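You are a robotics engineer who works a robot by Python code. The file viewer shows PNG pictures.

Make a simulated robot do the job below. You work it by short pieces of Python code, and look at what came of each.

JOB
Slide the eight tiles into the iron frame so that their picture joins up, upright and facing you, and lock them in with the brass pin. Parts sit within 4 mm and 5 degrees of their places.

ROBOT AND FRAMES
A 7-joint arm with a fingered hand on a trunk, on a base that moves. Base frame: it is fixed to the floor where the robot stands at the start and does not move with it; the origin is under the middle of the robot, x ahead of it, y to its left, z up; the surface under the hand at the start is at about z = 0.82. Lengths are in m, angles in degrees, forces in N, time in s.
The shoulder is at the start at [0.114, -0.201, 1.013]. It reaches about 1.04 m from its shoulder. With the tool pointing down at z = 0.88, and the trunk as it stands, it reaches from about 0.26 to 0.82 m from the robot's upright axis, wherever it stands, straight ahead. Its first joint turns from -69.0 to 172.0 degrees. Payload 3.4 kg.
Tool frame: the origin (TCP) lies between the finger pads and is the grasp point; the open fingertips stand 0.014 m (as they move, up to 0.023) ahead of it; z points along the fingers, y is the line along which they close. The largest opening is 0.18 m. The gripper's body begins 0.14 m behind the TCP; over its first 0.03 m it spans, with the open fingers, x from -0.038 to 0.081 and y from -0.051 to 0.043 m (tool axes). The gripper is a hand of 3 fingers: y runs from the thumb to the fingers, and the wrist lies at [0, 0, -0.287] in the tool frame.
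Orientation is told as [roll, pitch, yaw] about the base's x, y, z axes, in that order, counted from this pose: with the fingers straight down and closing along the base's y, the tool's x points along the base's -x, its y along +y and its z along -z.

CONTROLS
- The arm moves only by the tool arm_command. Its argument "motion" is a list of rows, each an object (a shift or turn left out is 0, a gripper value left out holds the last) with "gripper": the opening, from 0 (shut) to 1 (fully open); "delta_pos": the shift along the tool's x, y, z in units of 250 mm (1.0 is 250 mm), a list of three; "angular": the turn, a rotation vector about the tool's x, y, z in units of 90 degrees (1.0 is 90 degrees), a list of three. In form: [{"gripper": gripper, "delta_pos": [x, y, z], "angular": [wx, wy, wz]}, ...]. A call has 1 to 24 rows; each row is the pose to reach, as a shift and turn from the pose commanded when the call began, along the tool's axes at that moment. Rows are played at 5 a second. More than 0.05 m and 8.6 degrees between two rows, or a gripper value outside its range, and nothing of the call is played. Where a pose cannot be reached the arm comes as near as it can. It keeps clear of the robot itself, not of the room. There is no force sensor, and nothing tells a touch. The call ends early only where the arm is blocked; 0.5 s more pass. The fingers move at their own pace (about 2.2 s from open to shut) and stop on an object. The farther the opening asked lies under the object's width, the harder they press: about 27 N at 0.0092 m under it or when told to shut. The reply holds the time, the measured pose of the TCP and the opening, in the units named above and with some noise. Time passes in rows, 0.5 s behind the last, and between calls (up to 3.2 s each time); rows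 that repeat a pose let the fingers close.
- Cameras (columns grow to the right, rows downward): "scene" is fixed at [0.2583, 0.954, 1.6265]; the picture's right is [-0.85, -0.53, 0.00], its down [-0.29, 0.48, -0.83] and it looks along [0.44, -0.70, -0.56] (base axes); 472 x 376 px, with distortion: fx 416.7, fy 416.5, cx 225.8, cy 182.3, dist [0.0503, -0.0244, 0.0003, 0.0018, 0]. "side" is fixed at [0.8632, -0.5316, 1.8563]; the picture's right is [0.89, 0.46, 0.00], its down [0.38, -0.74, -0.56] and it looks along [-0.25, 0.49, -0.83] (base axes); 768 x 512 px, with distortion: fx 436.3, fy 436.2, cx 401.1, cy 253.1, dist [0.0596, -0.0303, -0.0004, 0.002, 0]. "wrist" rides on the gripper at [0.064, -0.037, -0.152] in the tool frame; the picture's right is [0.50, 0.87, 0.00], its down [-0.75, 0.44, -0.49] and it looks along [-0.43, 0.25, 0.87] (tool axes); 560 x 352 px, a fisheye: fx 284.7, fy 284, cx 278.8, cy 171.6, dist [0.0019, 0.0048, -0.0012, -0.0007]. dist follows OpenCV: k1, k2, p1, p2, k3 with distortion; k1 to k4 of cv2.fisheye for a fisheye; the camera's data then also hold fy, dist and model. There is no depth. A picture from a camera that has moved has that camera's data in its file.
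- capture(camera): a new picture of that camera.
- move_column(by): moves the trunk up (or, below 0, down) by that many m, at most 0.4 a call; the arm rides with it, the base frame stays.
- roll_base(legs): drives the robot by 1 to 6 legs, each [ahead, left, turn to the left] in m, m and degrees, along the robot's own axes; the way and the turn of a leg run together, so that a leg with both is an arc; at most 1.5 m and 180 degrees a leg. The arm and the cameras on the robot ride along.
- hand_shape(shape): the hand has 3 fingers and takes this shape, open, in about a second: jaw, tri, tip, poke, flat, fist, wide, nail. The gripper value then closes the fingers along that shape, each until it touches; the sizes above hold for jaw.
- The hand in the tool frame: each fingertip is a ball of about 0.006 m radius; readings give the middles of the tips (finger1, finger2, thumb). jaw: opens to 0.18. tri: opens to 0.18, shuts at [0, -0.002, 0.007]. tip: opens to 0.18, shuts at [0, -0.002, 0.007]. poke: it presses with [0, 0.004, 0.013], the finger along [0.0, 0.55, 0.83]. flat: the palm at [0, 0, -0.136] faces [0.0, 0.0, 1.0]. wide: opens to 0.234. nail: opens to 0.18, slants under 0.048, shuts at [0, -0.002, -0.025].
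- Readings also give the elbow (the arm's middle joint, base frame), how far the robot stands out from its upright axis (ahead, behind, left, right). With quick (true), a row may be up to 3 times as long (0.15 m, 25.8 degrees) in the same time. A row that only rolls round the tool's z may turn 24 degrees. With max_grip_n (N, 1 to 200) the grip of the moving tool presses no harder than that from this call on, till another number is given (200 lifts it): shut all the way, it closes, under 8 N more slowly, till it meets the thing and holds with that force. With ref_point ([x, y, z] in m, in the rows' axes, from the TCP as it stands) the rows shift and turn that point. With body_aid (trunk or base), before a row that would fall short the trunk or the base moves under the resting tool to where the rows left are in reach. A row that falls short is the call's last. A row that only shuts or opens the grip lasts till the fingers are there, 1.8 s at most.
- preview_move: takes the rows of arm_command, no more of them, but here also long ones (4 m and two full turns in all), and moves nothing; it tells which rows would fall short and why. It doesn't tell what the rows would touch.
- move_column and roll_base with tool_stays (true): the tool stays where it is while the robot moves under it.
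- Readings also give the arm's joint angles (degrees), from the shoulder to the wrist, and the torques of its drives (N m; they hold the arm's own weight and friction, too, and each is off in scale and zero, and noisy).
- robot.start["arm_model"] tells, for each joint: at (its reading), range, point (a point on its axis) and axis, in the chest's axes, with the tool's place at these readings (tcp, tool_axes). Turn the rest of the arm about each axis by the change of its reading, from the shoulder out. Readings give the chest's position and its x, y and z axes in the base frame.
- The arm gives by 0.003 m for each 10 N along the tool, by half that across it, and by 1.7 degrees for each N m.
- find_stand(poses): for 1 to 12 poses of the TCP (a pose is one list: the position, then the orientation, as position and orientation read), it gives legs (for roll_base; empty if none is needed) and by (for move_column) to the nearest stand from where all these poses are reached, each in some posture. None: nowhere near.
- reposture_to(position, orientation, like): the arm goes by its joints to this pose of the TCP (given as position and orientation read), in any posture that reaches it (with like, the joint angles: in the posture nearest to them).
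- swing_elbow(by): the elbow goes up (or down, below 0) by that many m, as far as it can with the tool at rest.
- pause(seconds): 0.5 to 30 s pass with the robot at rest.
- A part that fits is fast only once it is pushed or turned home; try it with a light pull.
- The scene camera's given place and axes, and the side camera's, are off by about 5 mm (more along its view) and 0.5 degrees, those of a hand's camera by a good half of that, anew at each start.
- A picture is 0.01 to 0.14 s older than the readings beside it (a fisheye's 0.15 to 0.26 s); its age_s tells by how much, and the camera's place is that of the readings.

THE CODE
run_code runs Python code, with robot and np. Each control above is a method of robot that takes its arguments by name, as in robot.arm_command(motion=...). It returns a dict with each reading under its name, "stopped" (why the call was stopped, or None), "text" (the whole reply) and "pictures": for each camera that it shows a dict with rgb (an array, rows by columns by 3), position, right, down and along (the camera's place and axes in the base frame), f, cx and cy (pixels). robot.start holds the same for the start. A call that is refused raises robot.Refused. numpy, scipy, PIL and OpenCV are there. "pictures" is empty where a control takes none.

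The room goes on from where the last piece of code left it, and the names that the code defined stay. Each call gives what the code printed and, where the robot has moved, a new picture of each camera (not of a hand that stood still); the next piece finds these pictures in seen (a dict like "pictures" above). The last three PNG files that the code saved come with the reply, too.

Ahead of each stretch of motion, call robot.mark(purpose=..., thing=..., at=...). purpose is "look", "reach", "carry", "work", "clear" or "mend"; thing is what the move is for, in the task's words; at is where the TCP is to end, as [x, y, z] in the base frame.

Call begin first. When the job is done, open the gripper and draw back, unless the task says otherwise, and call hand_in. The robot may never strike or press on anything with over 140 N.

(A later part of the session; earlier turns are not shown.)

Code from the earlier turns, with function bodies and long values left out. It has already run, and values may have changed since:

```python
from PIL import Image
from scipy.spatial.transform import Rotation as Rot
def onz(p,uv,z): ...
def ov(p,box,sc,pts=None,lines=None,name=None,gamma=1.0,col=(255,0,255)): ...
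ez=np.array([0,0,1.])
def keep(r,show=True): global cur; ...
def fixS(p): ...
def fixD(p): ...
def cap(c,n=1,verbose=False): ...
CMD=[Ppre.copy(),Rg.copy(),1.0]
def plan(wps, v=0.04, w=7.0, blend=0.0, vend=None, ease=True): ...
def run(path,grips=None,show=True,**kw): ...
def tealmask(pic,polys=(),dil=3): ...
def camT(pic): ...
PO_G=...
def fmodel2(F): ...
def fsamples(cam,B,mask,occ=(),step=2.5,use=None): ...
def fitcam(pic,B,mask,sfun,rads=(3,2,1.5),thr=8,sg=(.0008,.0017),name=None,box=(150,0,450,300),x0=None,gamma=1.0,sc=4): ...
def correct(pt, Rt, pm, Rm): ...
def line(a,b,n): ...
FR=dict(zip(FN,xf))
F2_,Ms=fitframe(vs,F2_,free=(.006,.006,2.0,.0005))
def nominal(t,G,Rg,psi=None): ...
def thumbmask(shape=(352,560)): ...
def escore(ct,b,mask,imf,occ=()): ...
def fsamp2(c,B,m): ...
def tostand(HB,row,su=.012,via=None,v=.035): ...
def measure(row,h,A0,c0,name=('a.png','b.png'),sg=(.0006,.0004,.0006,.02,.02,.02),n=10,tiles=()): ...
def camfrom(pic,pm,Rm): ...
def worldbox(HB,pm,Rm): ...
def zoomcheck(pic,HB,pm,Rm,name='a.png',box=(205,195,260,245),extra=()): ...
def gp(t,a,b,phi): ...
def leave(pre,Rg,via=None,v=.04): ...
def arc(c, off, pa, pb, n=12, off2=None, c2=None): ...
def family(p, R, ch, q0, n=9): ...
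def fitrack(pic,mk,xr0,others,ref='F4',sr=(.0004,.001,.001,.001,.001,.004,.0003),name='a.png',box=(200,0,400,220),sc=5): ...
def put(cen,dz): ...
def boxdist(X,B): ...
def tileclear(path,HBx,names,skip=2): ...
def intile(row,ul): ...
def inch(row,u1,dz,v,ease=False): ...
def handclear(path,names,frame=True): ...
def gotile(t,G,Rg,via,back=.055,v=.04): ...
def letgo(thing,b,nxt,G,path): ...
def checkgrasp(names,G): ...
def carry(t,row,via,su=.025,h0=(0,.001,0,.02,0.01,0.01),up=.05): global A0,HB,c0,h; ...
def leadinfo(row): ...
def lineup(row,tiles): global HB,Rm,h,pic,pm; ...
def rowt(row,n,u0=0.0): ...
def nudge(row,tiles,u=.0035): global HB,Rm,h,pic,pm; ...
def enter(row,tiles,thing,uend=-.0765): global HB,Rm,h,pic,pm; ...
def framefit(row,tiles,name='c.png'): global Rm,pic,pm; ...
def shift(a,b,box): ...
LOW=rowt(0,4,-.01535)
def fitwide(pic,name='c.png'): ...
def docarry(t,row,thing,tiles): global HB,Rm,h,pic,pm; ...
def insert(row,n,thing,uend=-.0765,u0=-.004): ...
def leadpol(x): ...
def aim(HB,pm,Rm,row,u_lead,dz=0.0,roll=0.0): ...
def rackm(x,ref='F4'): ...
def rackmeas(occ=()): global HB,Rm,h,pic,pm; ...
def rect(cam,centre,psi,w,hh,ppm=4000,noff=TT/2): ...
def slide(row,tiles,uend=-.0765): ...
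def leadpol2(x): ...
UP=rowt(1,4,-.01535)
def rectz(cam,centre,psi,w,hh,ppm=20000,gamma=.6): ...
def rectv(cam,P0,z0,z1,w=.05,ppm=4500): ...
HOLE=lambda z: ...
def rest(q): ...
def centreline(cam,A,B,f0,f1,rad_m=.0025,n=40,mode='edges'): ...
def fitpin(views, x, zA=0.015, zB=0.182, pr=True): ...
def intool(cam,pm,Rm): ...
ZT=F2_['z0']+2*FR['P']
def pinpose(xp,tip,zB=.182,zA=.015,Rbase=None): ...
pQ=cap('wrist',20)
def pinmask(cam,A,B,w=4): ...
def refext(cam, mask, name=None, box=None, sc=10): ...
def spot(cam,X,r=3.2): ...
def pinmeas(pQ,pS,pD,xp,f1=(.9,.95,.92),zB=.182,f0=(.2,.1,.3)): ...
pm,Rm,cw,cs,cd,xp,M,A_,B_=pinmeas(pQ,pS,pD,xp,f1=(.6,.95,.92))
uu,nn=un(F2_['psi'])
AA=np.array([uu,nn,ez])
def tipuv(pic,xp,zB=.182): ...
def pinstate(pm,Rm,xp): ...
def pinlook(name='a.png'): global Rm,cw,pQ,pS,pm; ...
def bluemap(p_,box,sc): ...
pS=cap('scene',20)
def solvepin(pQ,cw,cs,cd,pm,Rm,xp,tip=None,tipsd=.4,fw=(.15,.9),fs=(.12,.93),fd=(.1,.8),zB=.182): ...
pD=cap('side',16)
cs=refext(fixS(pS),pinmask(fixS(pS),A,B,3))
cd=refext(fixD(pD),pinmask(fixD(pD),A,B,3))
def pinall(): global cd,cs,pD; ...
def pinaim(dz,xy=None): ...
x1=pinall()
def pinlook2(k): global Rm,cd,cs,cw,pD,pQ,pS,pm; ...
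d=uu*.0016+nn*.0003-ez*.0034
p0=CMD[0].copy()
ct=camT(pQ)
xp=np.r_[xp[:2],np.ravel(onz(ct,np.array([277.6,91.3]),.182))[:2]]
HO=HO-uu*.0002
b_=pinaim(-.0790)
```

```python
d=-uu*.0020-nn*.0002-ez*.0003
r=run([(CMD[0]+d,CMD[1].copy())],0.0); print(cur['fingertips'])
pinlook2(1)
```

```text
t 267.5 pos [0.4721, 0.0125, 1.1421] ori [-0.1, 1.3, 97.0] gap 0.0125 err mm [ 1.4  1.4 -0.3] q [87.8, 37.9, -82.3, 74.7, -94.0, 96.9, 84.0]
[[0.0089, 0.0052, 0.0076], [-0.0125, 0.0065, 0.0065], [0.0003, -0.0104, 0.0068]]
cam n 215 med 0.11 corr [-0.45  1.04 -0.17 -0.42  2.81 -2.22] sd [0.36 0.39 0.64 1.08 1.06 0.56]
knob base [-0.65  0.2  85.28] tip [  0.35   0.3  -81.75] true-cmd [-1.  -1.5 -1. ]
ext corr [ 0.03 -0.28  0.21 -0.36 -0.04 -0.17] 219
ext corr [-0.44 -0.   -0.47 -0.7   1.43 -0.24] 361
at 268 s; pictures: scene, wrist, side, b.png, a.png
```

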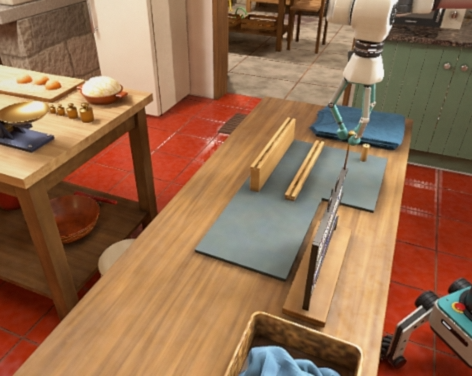

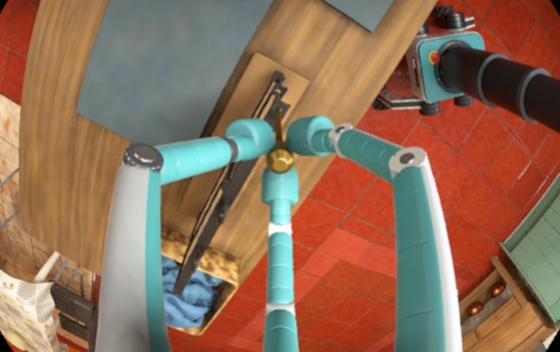

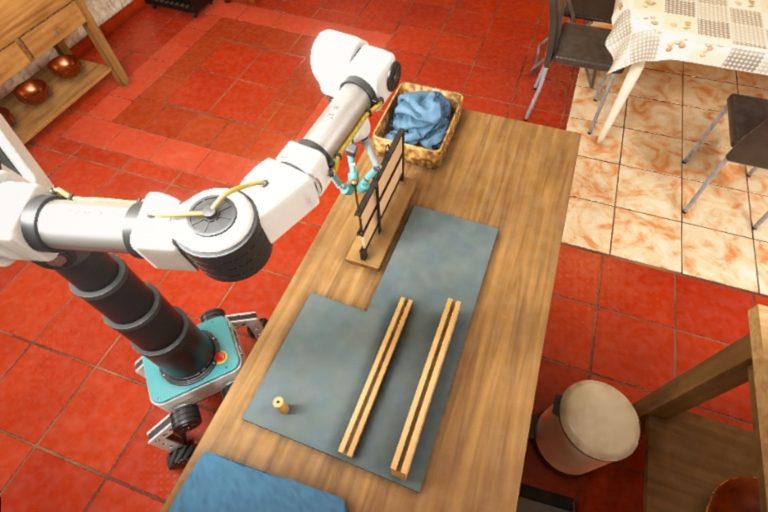

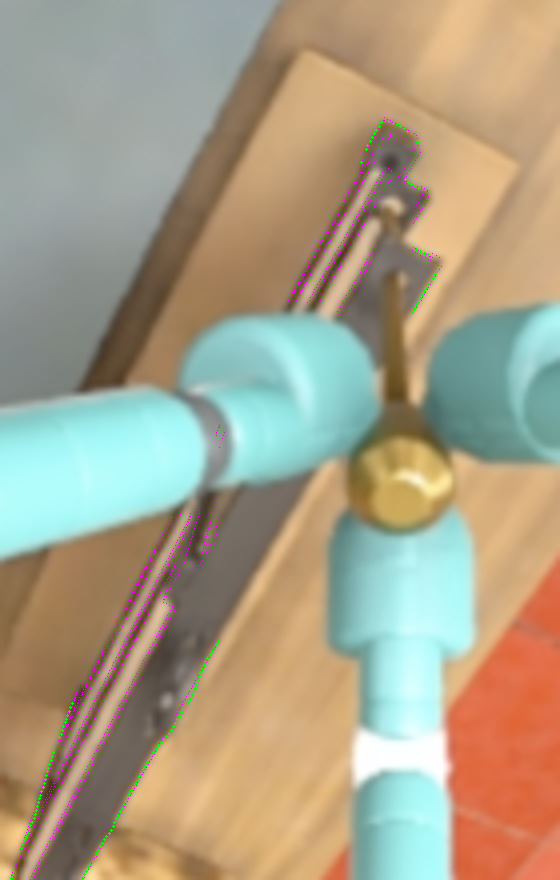

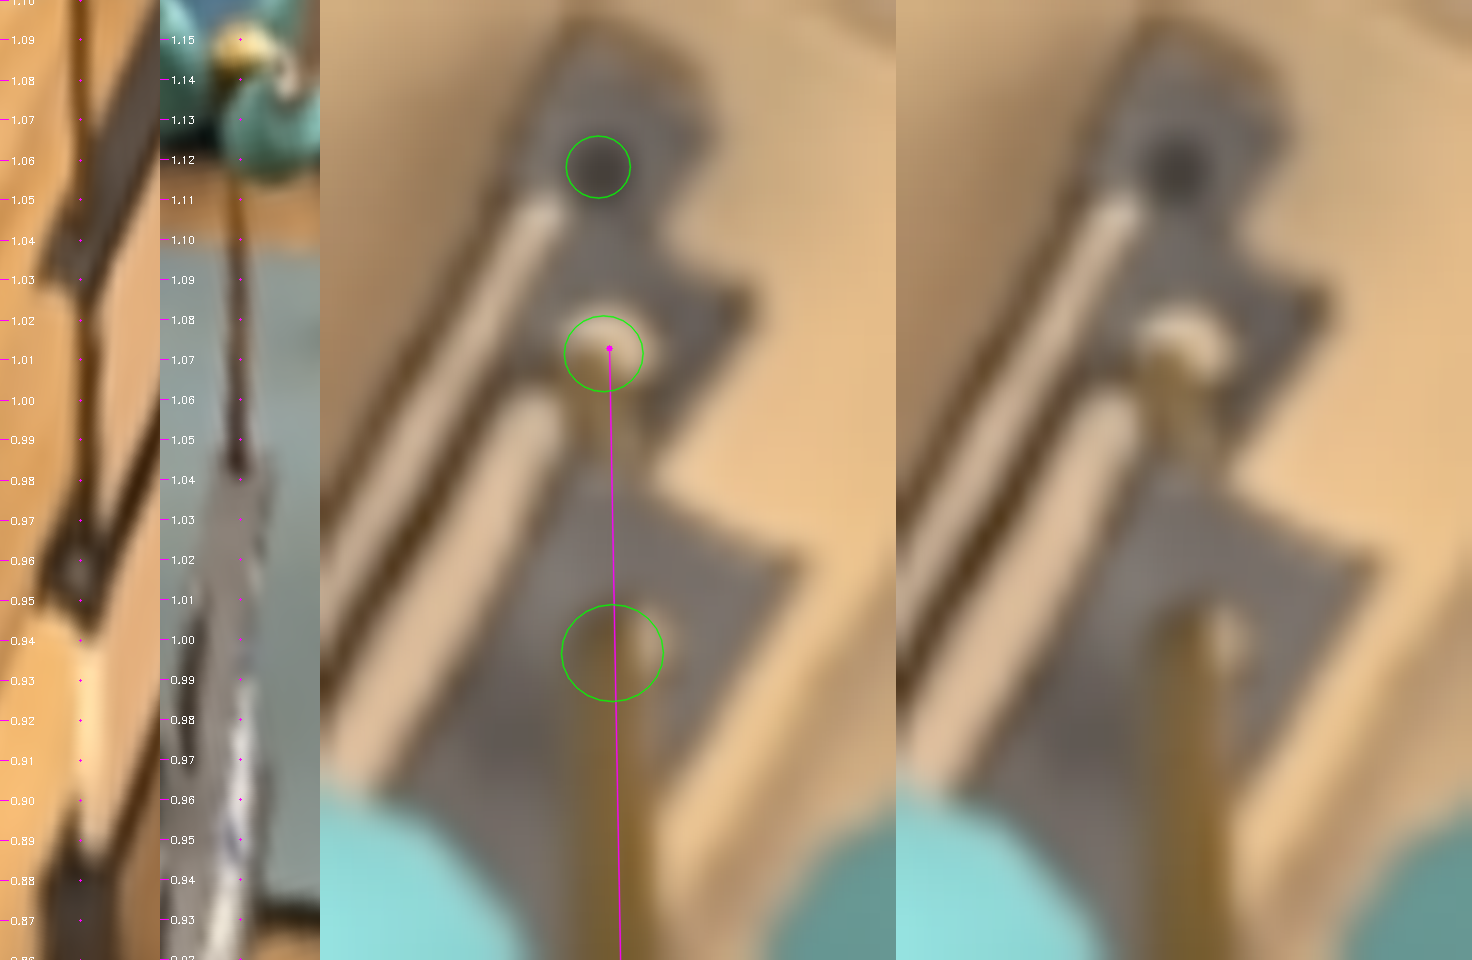

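```python
d=-uu*.0018-nn*.0002+ez*.0015
r=run([(CMD[0]+d,CMD[1].copy())],0.0); print(cur['fingertips'])
pinlook2(1)
```

```text
t 268.3 pos [0.4716, 0.0127, 1.143] ori [-0.1, 1.3, 97.0] gap 0.0125 err mm [ 0.9 -0.2 -0.9] q [87.9, 37.6, -82.3, 74.3, -94.0, 97.0, 83.9]
[[0.0089, 0.0052, 0.0076], [-0.0125, 0.0065, 0.0065], [0.0003, -0.0104, 0.0068]]
cam n 217 med 0.14 corr [ 0.55  1.02 -0.61 -1.25  2.5  -3.31] sd [0.37 0.39 0.65 1.1  1.14 0.56]
knob base [-2.43  0.3  86.65] tip [ -1.29   0.22 -80.38] true-cmd [-1.  -1.2 -1.1]
ext corr [ 0.03 -0.27  0.2  -0.35 -0.03 -0.16] 218
ext corr [-0.46  0.01 -0.48 -0.72  1.45 -0.28] 364
at 268 s; pictures: scene, wrist, side, b.png, a.png
```

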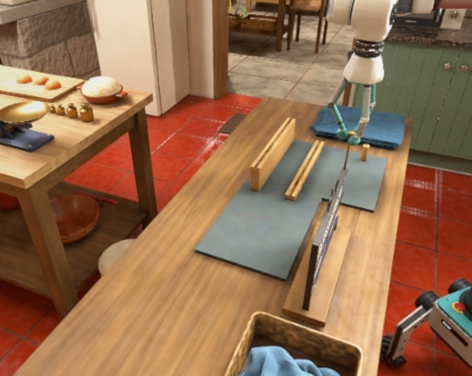

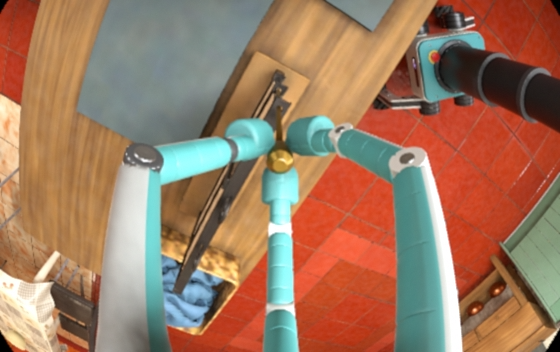

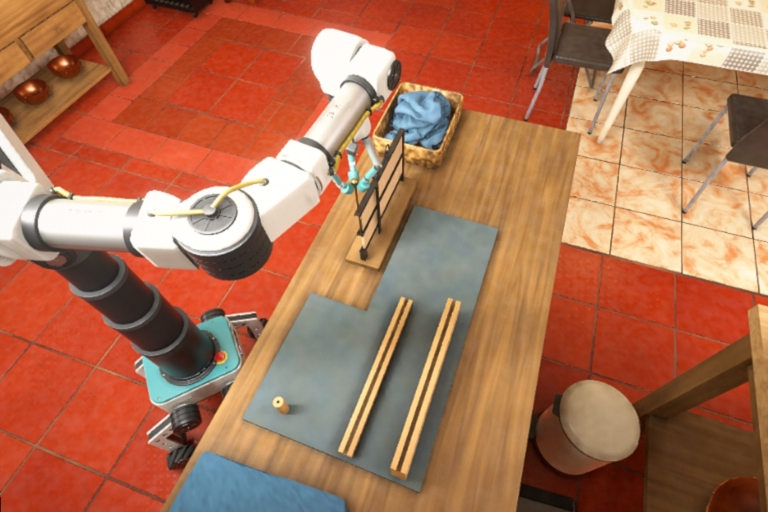

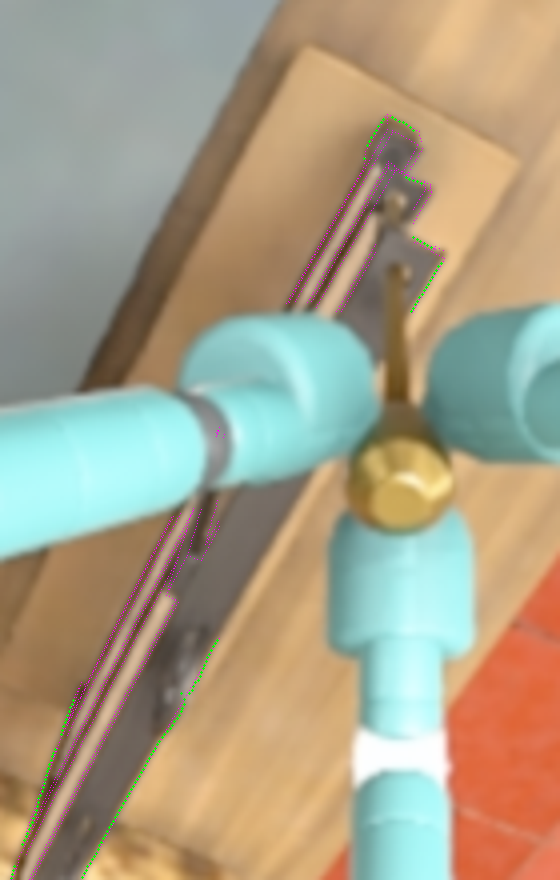

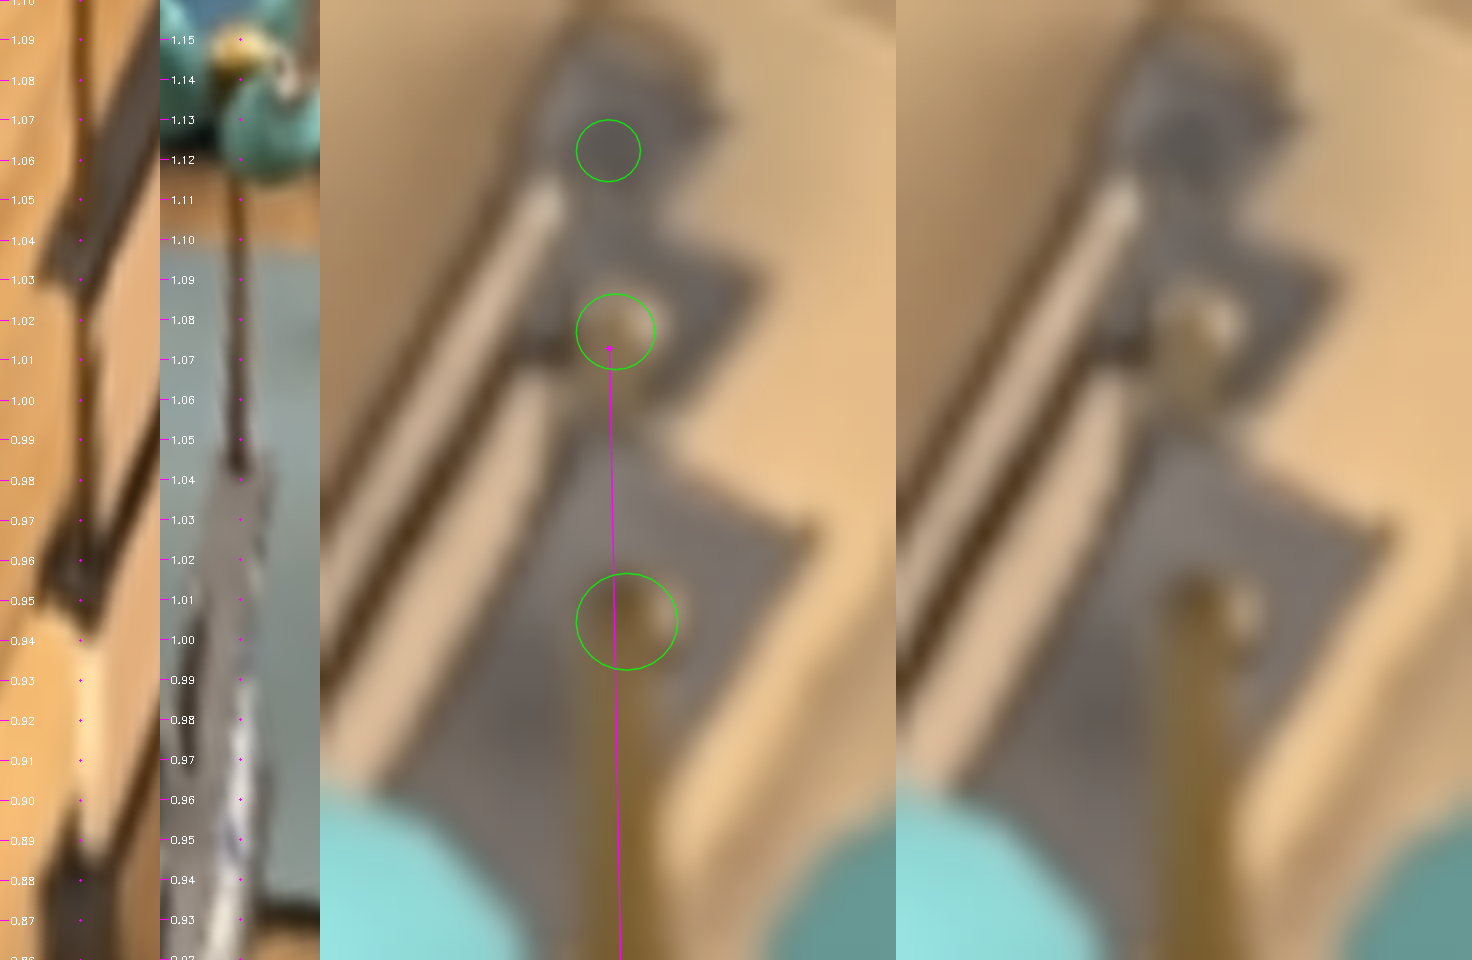

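```python
pQa=pQ; p0=CMD[0].copy(); s_=-uu*.0002-nn*.0003
r=run([(p0+s_-ez*d,CMD[1].copy()) for d in(.0015,.004,.007)],0.0); print(cur['fingertips'])
pinlook2(1)
Image.fromarray(np.hstack([ov(p_,(255,70,310,182),9) for p_ in(pQa,pQ)])).save('c.png')
```

```text
t 269.4 pos [0.4716, 0.0133, 1.1377] ori [0.0, 1.3, 97.0] gap 0.0127 err mm [0.7 0.2 0.8] q [87.4, 37.6, -82.4, 74.3, -94.2, 96.5, 83.9]
[[0.0089, 0.0052, 0.0076], [-0.0125, 0.0065, 0.0065], [0.0003, -0.0104, 0.0068]]
cam n 220 med 0.13 corr [ 0.28  1.49 -0.54  0.38  2.17 -2.37] sd [0.36 0.46 0.65 1.16 1.06 0.55]
knob base [-2.2   0.79 81.35] tip [ -1.04   0.89 -85.67] true-cmd [-0.6 -0.4  0.6]
ext corr [ 0.04 -0.28  0.2  -0.34 -0.06 -0.22] 217
ext corr [-0.43 -0.04 -0.47 -0.7   1.4  -0.2 ] 358
at 269 s; pictures: scene, wrist, side, b.png, a.png, c.png
```

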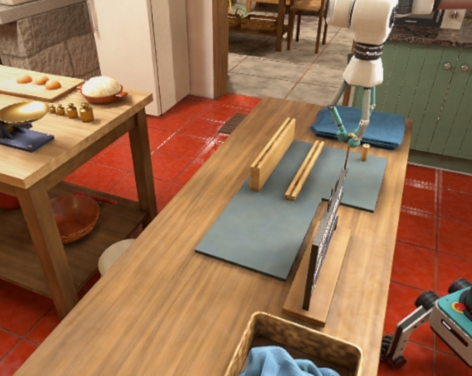

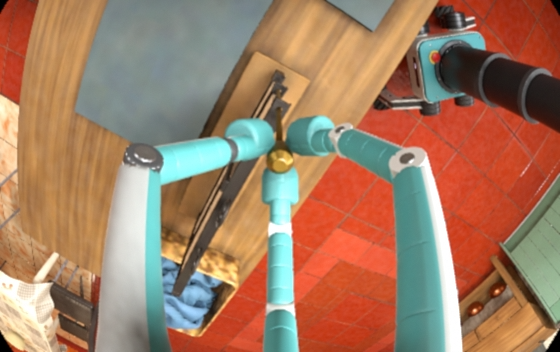

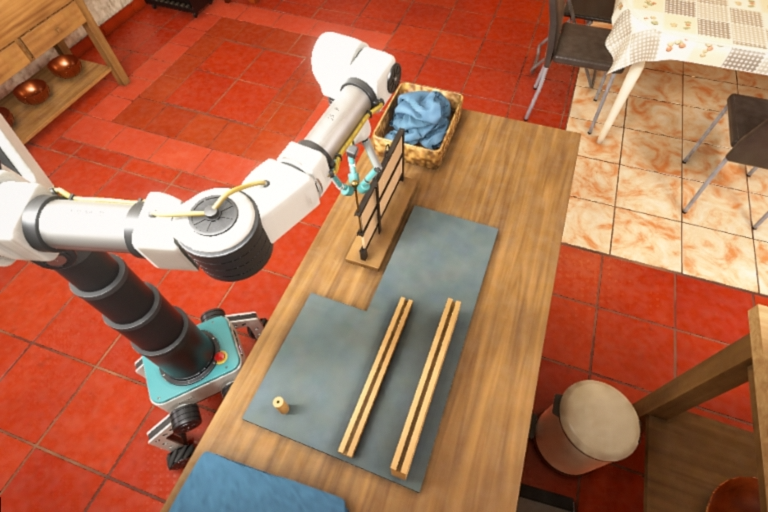

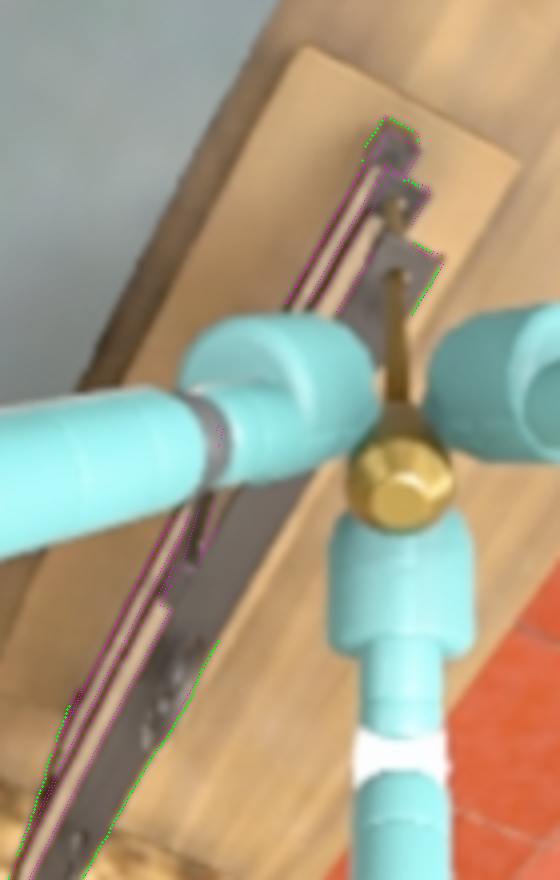

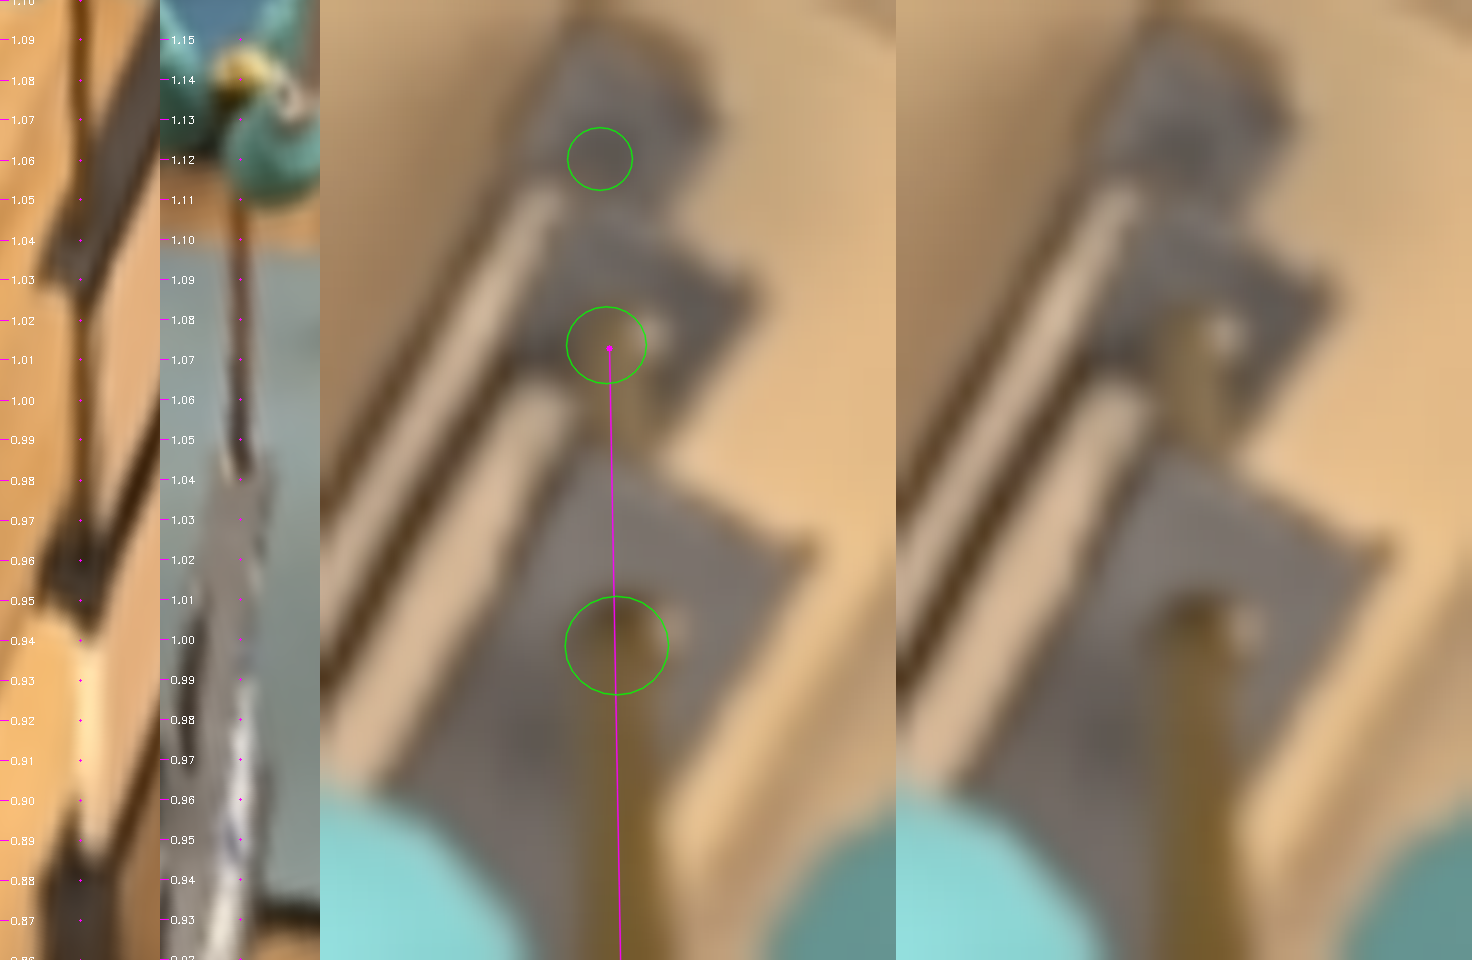

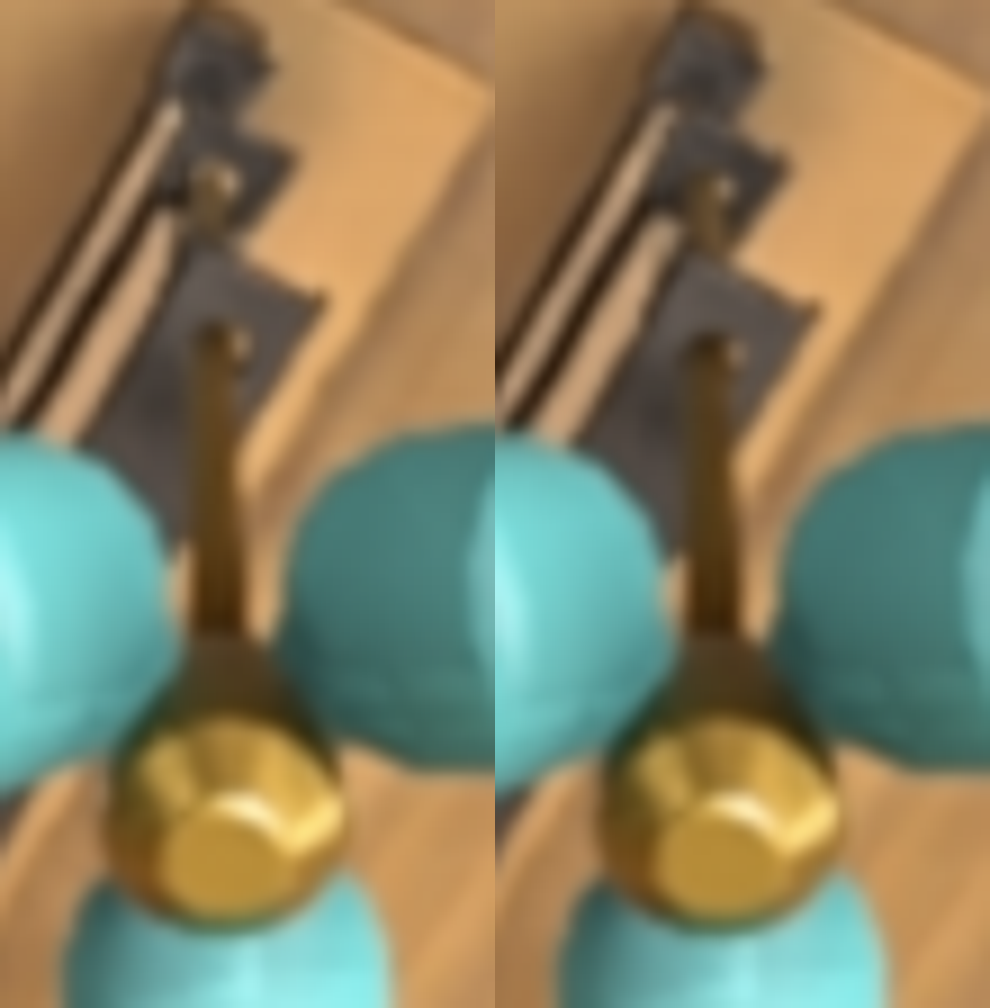

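```python
import inspect
pinlook2(1)
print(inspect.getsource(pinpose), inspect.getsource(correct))
p_,R_=pinaim(-0.1575)
print(AA@(p_-CMD[0])*1000, np.degrees(Rot.from_matrix(CMD[1].T@R_).as_rotvec()))
```

```text
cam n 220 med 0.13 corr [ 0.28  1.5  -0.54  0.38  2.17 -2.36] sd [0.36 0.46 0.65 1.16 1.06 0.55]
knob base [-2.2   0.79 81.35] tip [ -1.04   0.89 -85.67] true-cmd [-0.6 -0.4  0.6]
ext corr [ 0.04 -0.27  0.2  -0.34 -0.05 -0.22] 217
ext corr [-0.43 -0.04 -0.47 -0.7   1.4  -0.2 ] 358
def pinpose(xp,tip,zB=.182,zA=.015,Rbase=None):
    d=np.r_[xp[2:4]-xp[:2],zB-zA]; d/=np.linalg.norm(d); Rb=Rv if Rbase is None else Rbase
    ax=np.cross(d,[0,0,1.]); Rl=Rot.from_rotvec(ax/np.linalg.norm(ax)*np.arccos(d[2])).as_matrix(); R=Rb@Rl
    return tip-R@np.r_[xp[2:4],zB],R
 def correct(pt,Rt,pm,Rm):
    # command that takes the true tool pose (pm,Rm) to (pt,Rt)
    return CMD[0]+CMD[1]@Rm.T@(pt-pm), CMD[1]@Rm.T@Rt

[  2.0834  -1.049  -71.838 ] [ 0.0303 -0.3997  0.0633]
at 269 s; pictures: b.png, a.png
```

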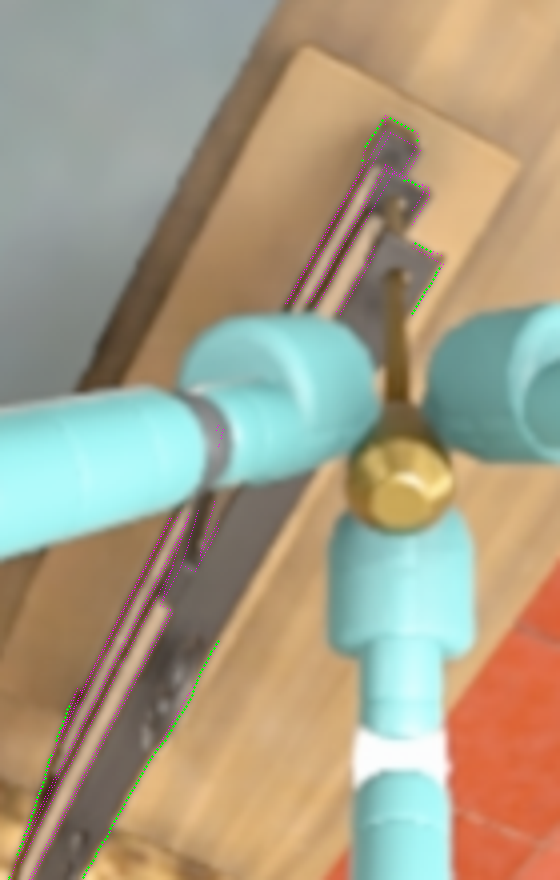

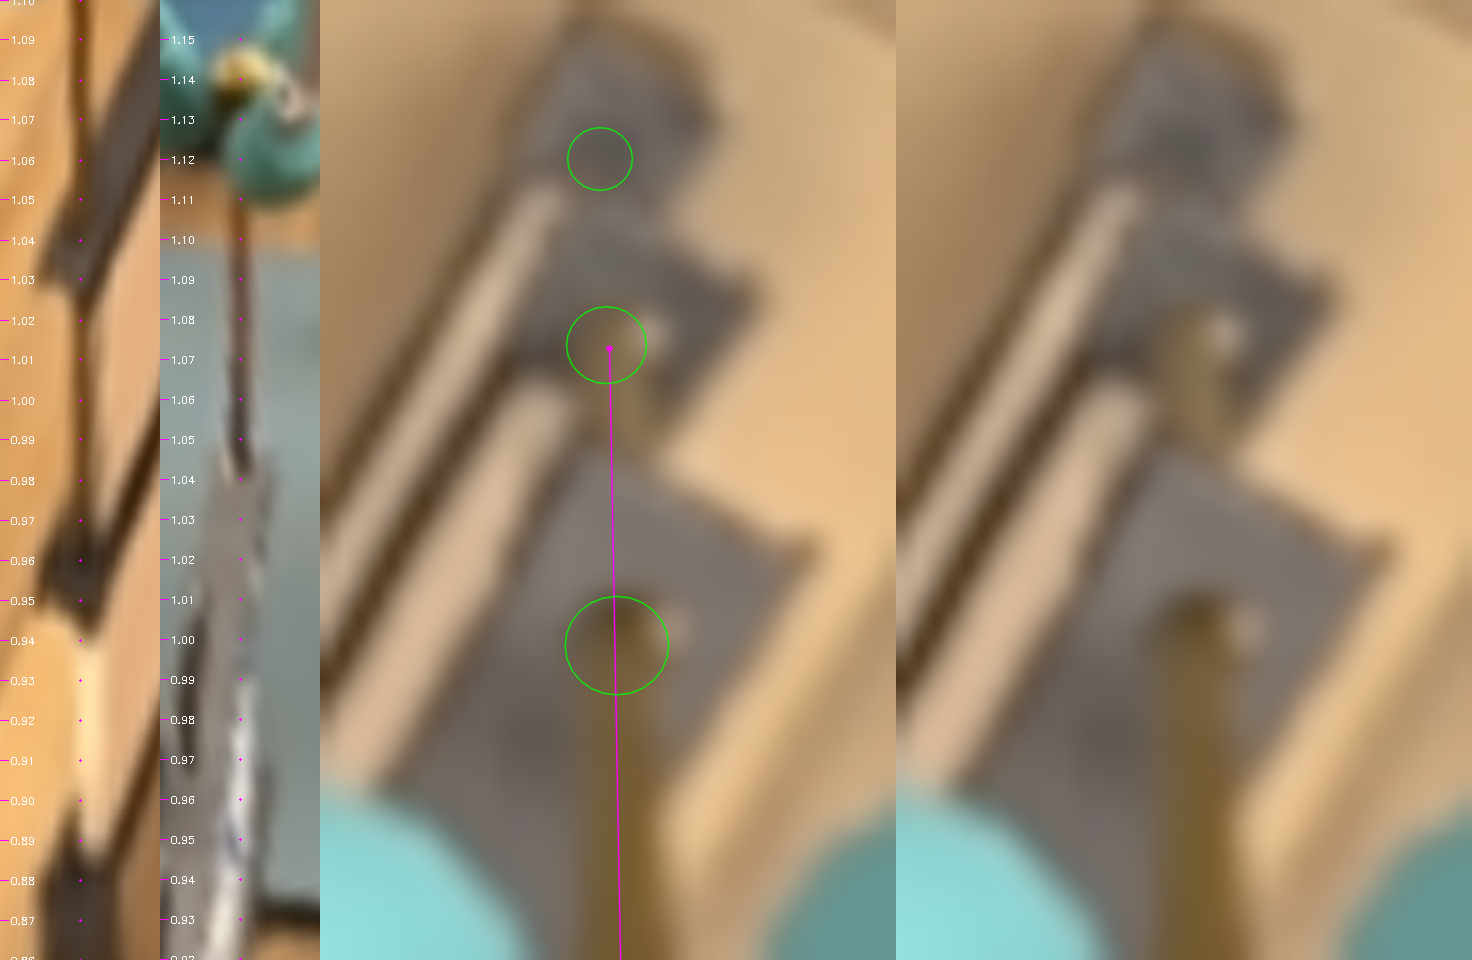

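```python
pS0=pS
d=uu*0.0016-nn*0.0008
p1=CMD[0]+d*0.6-ez*0.02
p2=CMD[0]+d-ez*0.0715
path=plan([(p1,CMD[1],0.008),(p2,CMD[1],0.011)])
print(len(path))
r=run(path)
pinlook2(2)
print(shift(pS0,pS,(292,295,312,315)))
```

```text
9
t 271.7 pos [0.4732, 0.0113, 1.0646] ori [-0.1, 1.3, 97.0] gap 0.0128 err mm [ 1.3 -0.4 -0.8] q [81.8, 37.8, -84.0, 74.1, -97.2, 90.4, 83.6]
cam n 199 med 0.11 corr [-0.28  0.56  0.12 -1.75  2.35 -2.3 ] sd [0.36 0.32 0.57 1.04 1.01 0.61]
knob base [-0.83 -0.25 10.3 ] tip [   0.28   -0.27 -156.72] true-cmd [-0.8 -0.6  1.1]
ext corr [ 0.1  -0.21  0.27 -0.37 -0.02 -0.31] 202
ext corr [-0.28 -0.02 -0.71 -0.74  1.57 -0.18] 344
[-0.02 -0.03]
at 272 s; pictures: scene, wrist, side, b.png, a.png
```

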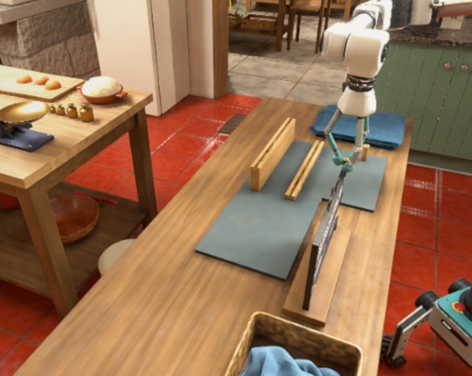

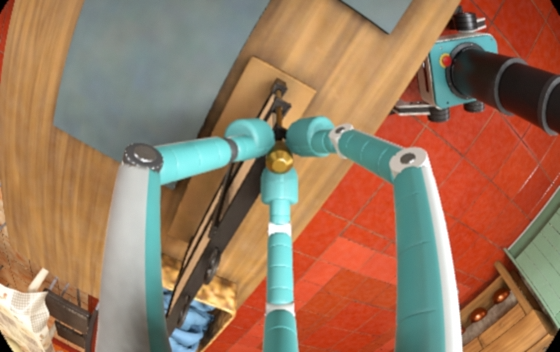

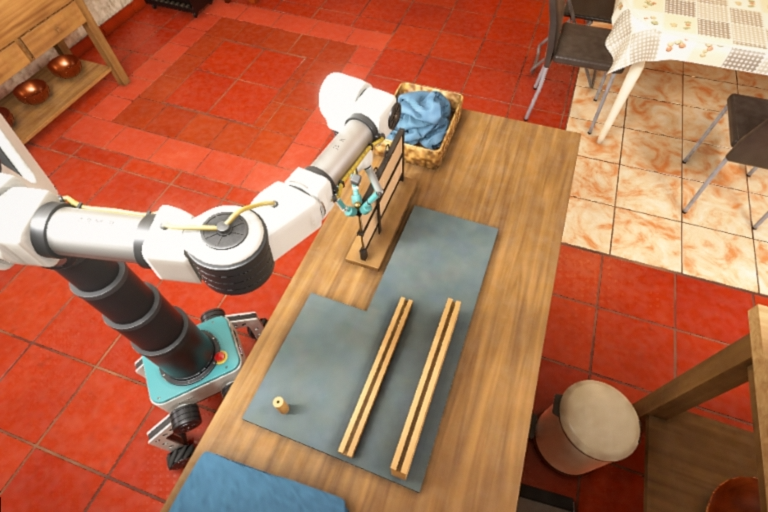

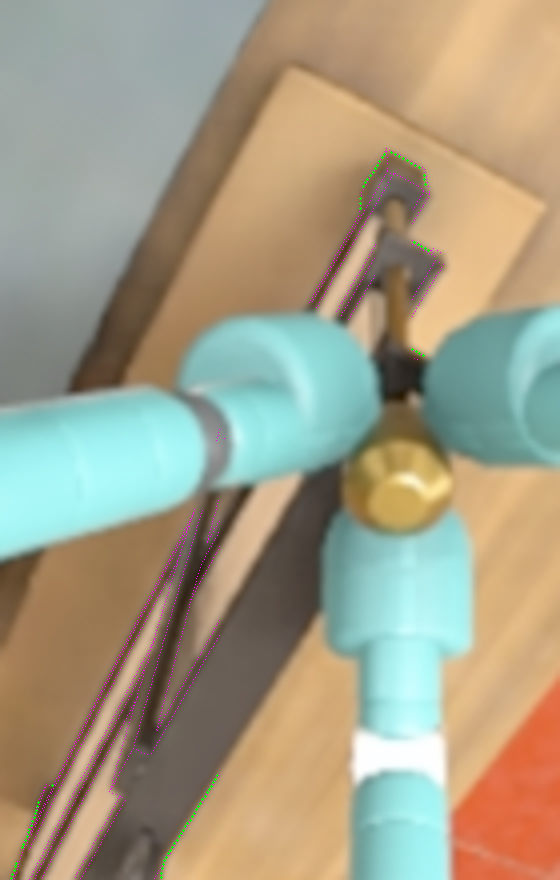

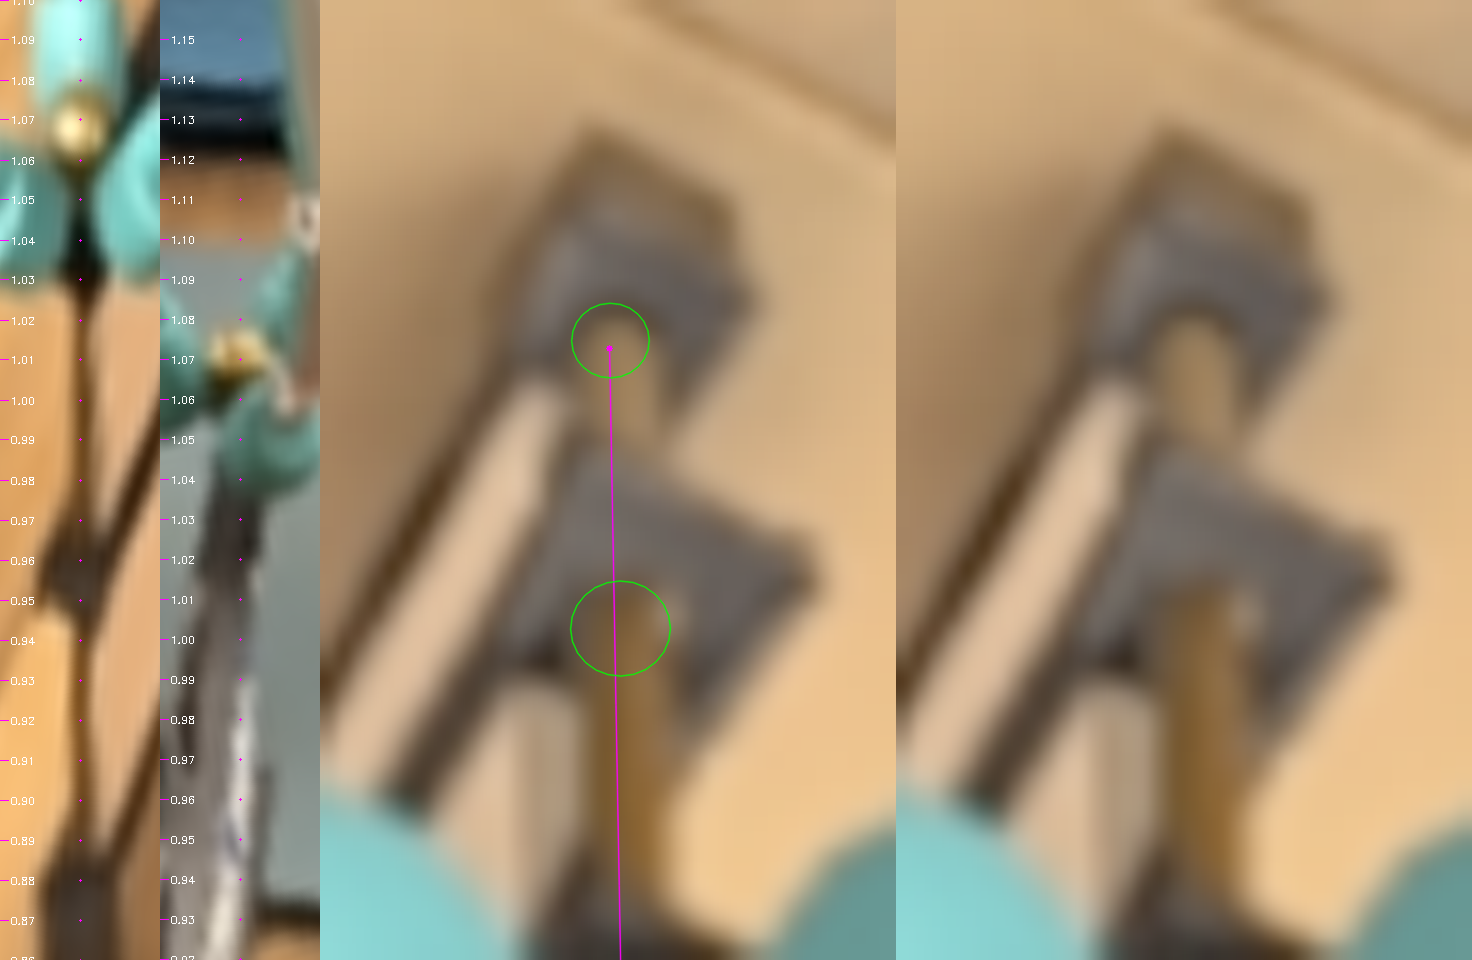

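```python
pQ0=pQ
path=plan([(CMD[0]-ez*0.008+uu*0.0003,CMD[1],0.003)],ease=False)
r=run(path)
pinlook2(2)
print(shift(pS0,pS,(292,295,312,315)))
print('knob shift',shift(pQ0,pQ,(268,148,294,172)))
```

```text
t 272.8 pos [0.4728, 0.0111, 1.0562] ori [-0.1, 1.3, 97.0] gap 0.0128 err mm [ 0.8 -0.3 -1.2] q [81.1, 37.8, -84.1, 74.0, -97.5, 89.7, 83.5]
cam n 194 med 0.13 corr [ 0.01  1.42 -0.35 -0.69  2.56 -3.15] sd [0.36 0.31 0.56 1.   1.07 0.65]
knob base [-0.21 -0.57  1.61] tip [   0.69   -0.59 -165.42] true-cmd [-0.5 -1.   0.4]
ext corr [ 0.08 -0.23  0.26 -0.37 -0.03 -0.29] 201
ext corr [-0.38 -0.05 -0.63 -0.72  1.52 -0.23] 345
[-0.02 -0.02]
knob shift [ 0.15 -0.17]
at 273 s; pictures: scene, wrist, side, b.png, a.png
```

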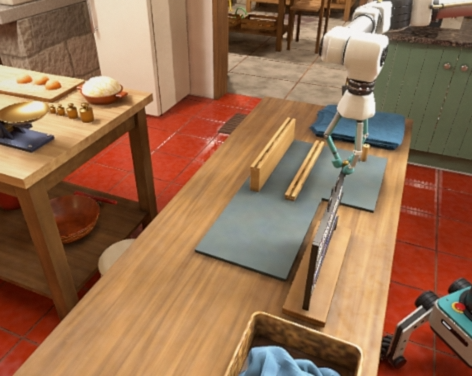

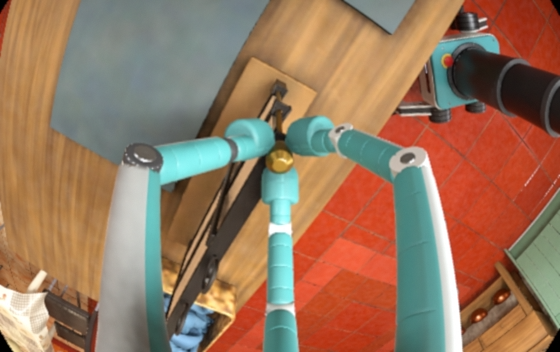

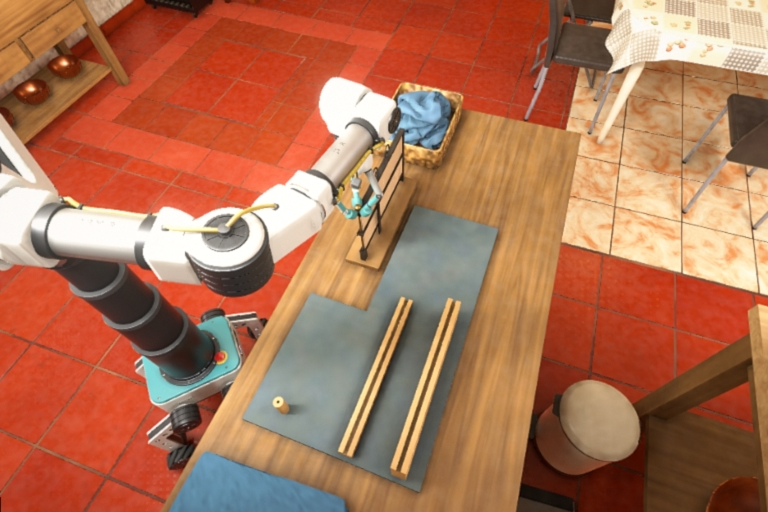

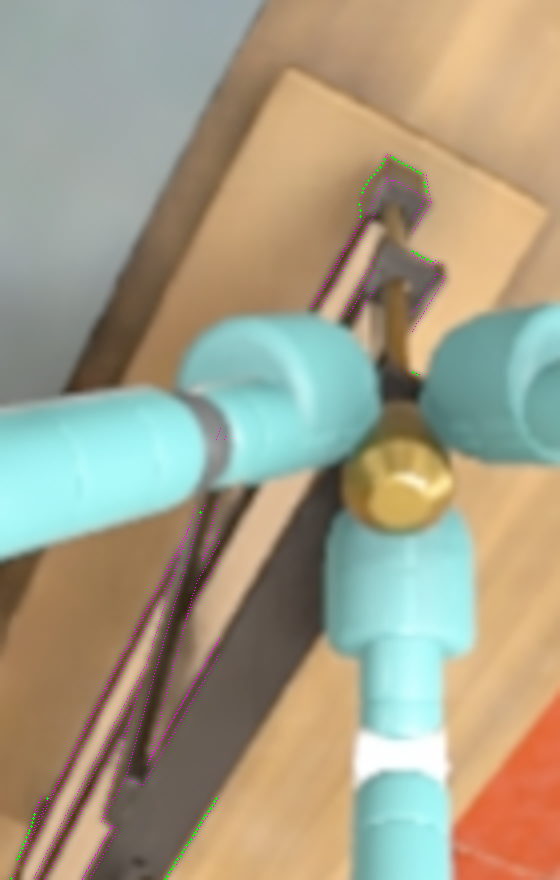

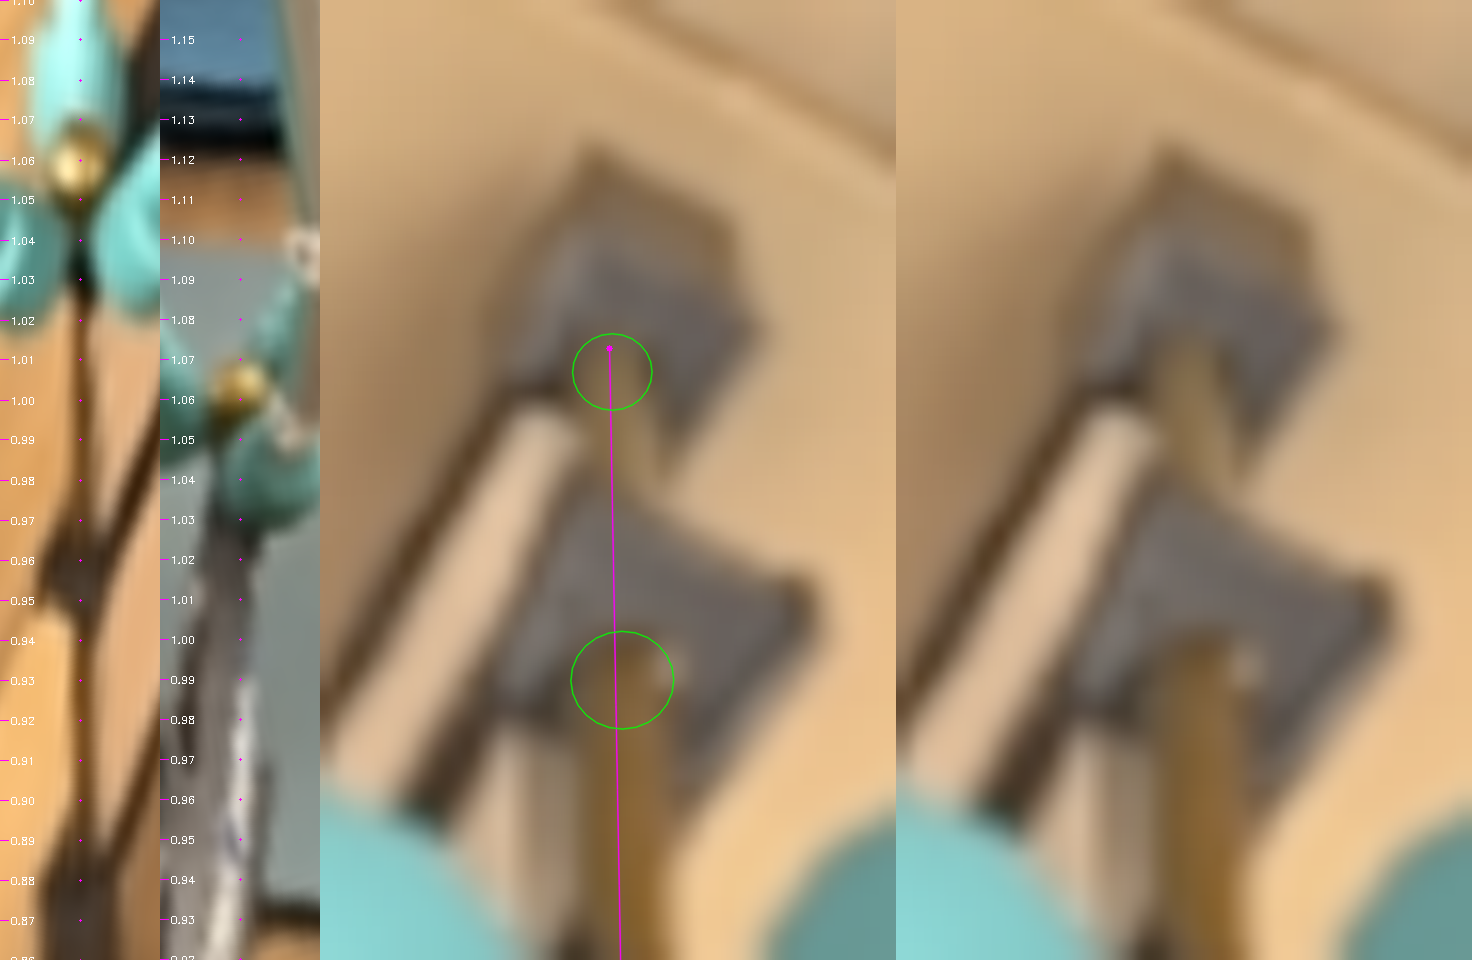

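```python
pQ1=pQ
path=plan([(CMD[0]-ez*0.0028,CMD[1],0.0015)],ease=False)
r=run(path)
pinlook2(2)
print(shift(pS0,pS,(292,295,312,315)))
print('knob shift',shift(pQ1,pQ,(268,148,294,172)))
print('frame shift in wrist',shift(pQ1,pQ,(268,75,294,115)))
```

```text
t 273.3 pos [0.472, 0.0111, 1.0554] ori [0.0, 1.3, 97.0] gap 0.0128 err mm [ 0.  -0.3  0.8] q [81.1, 37.6, -84.1, 73.8, -97.5, 89.6, 83.4]
cam n 192 med 0.09 corr [ 0.03  0.51 -0.04 -0.73  1.58 -2.96] sd [0.36 0.3  0.56 1.   1.06 0.65]
knob base [-1.03 -0.33  0.2 ] tip [  -0.1    -0.36 -166.82] true-cmd [-1.3 -0.7  1.8]
ext corr [ 0.09 -0.22  0.27 -0.38 -0.01 -0.26] 203
ext corr [-0.37 -0.05 -0.61 -0.7   1.48 -0.18] 347
[-0.02 -0.02]
knob shift [-0.01  0.  ]
frame shift in wrist [ 0.17 -0.19]
at 273 s; pictures: scene, wrist, side, b.png, a.png
```

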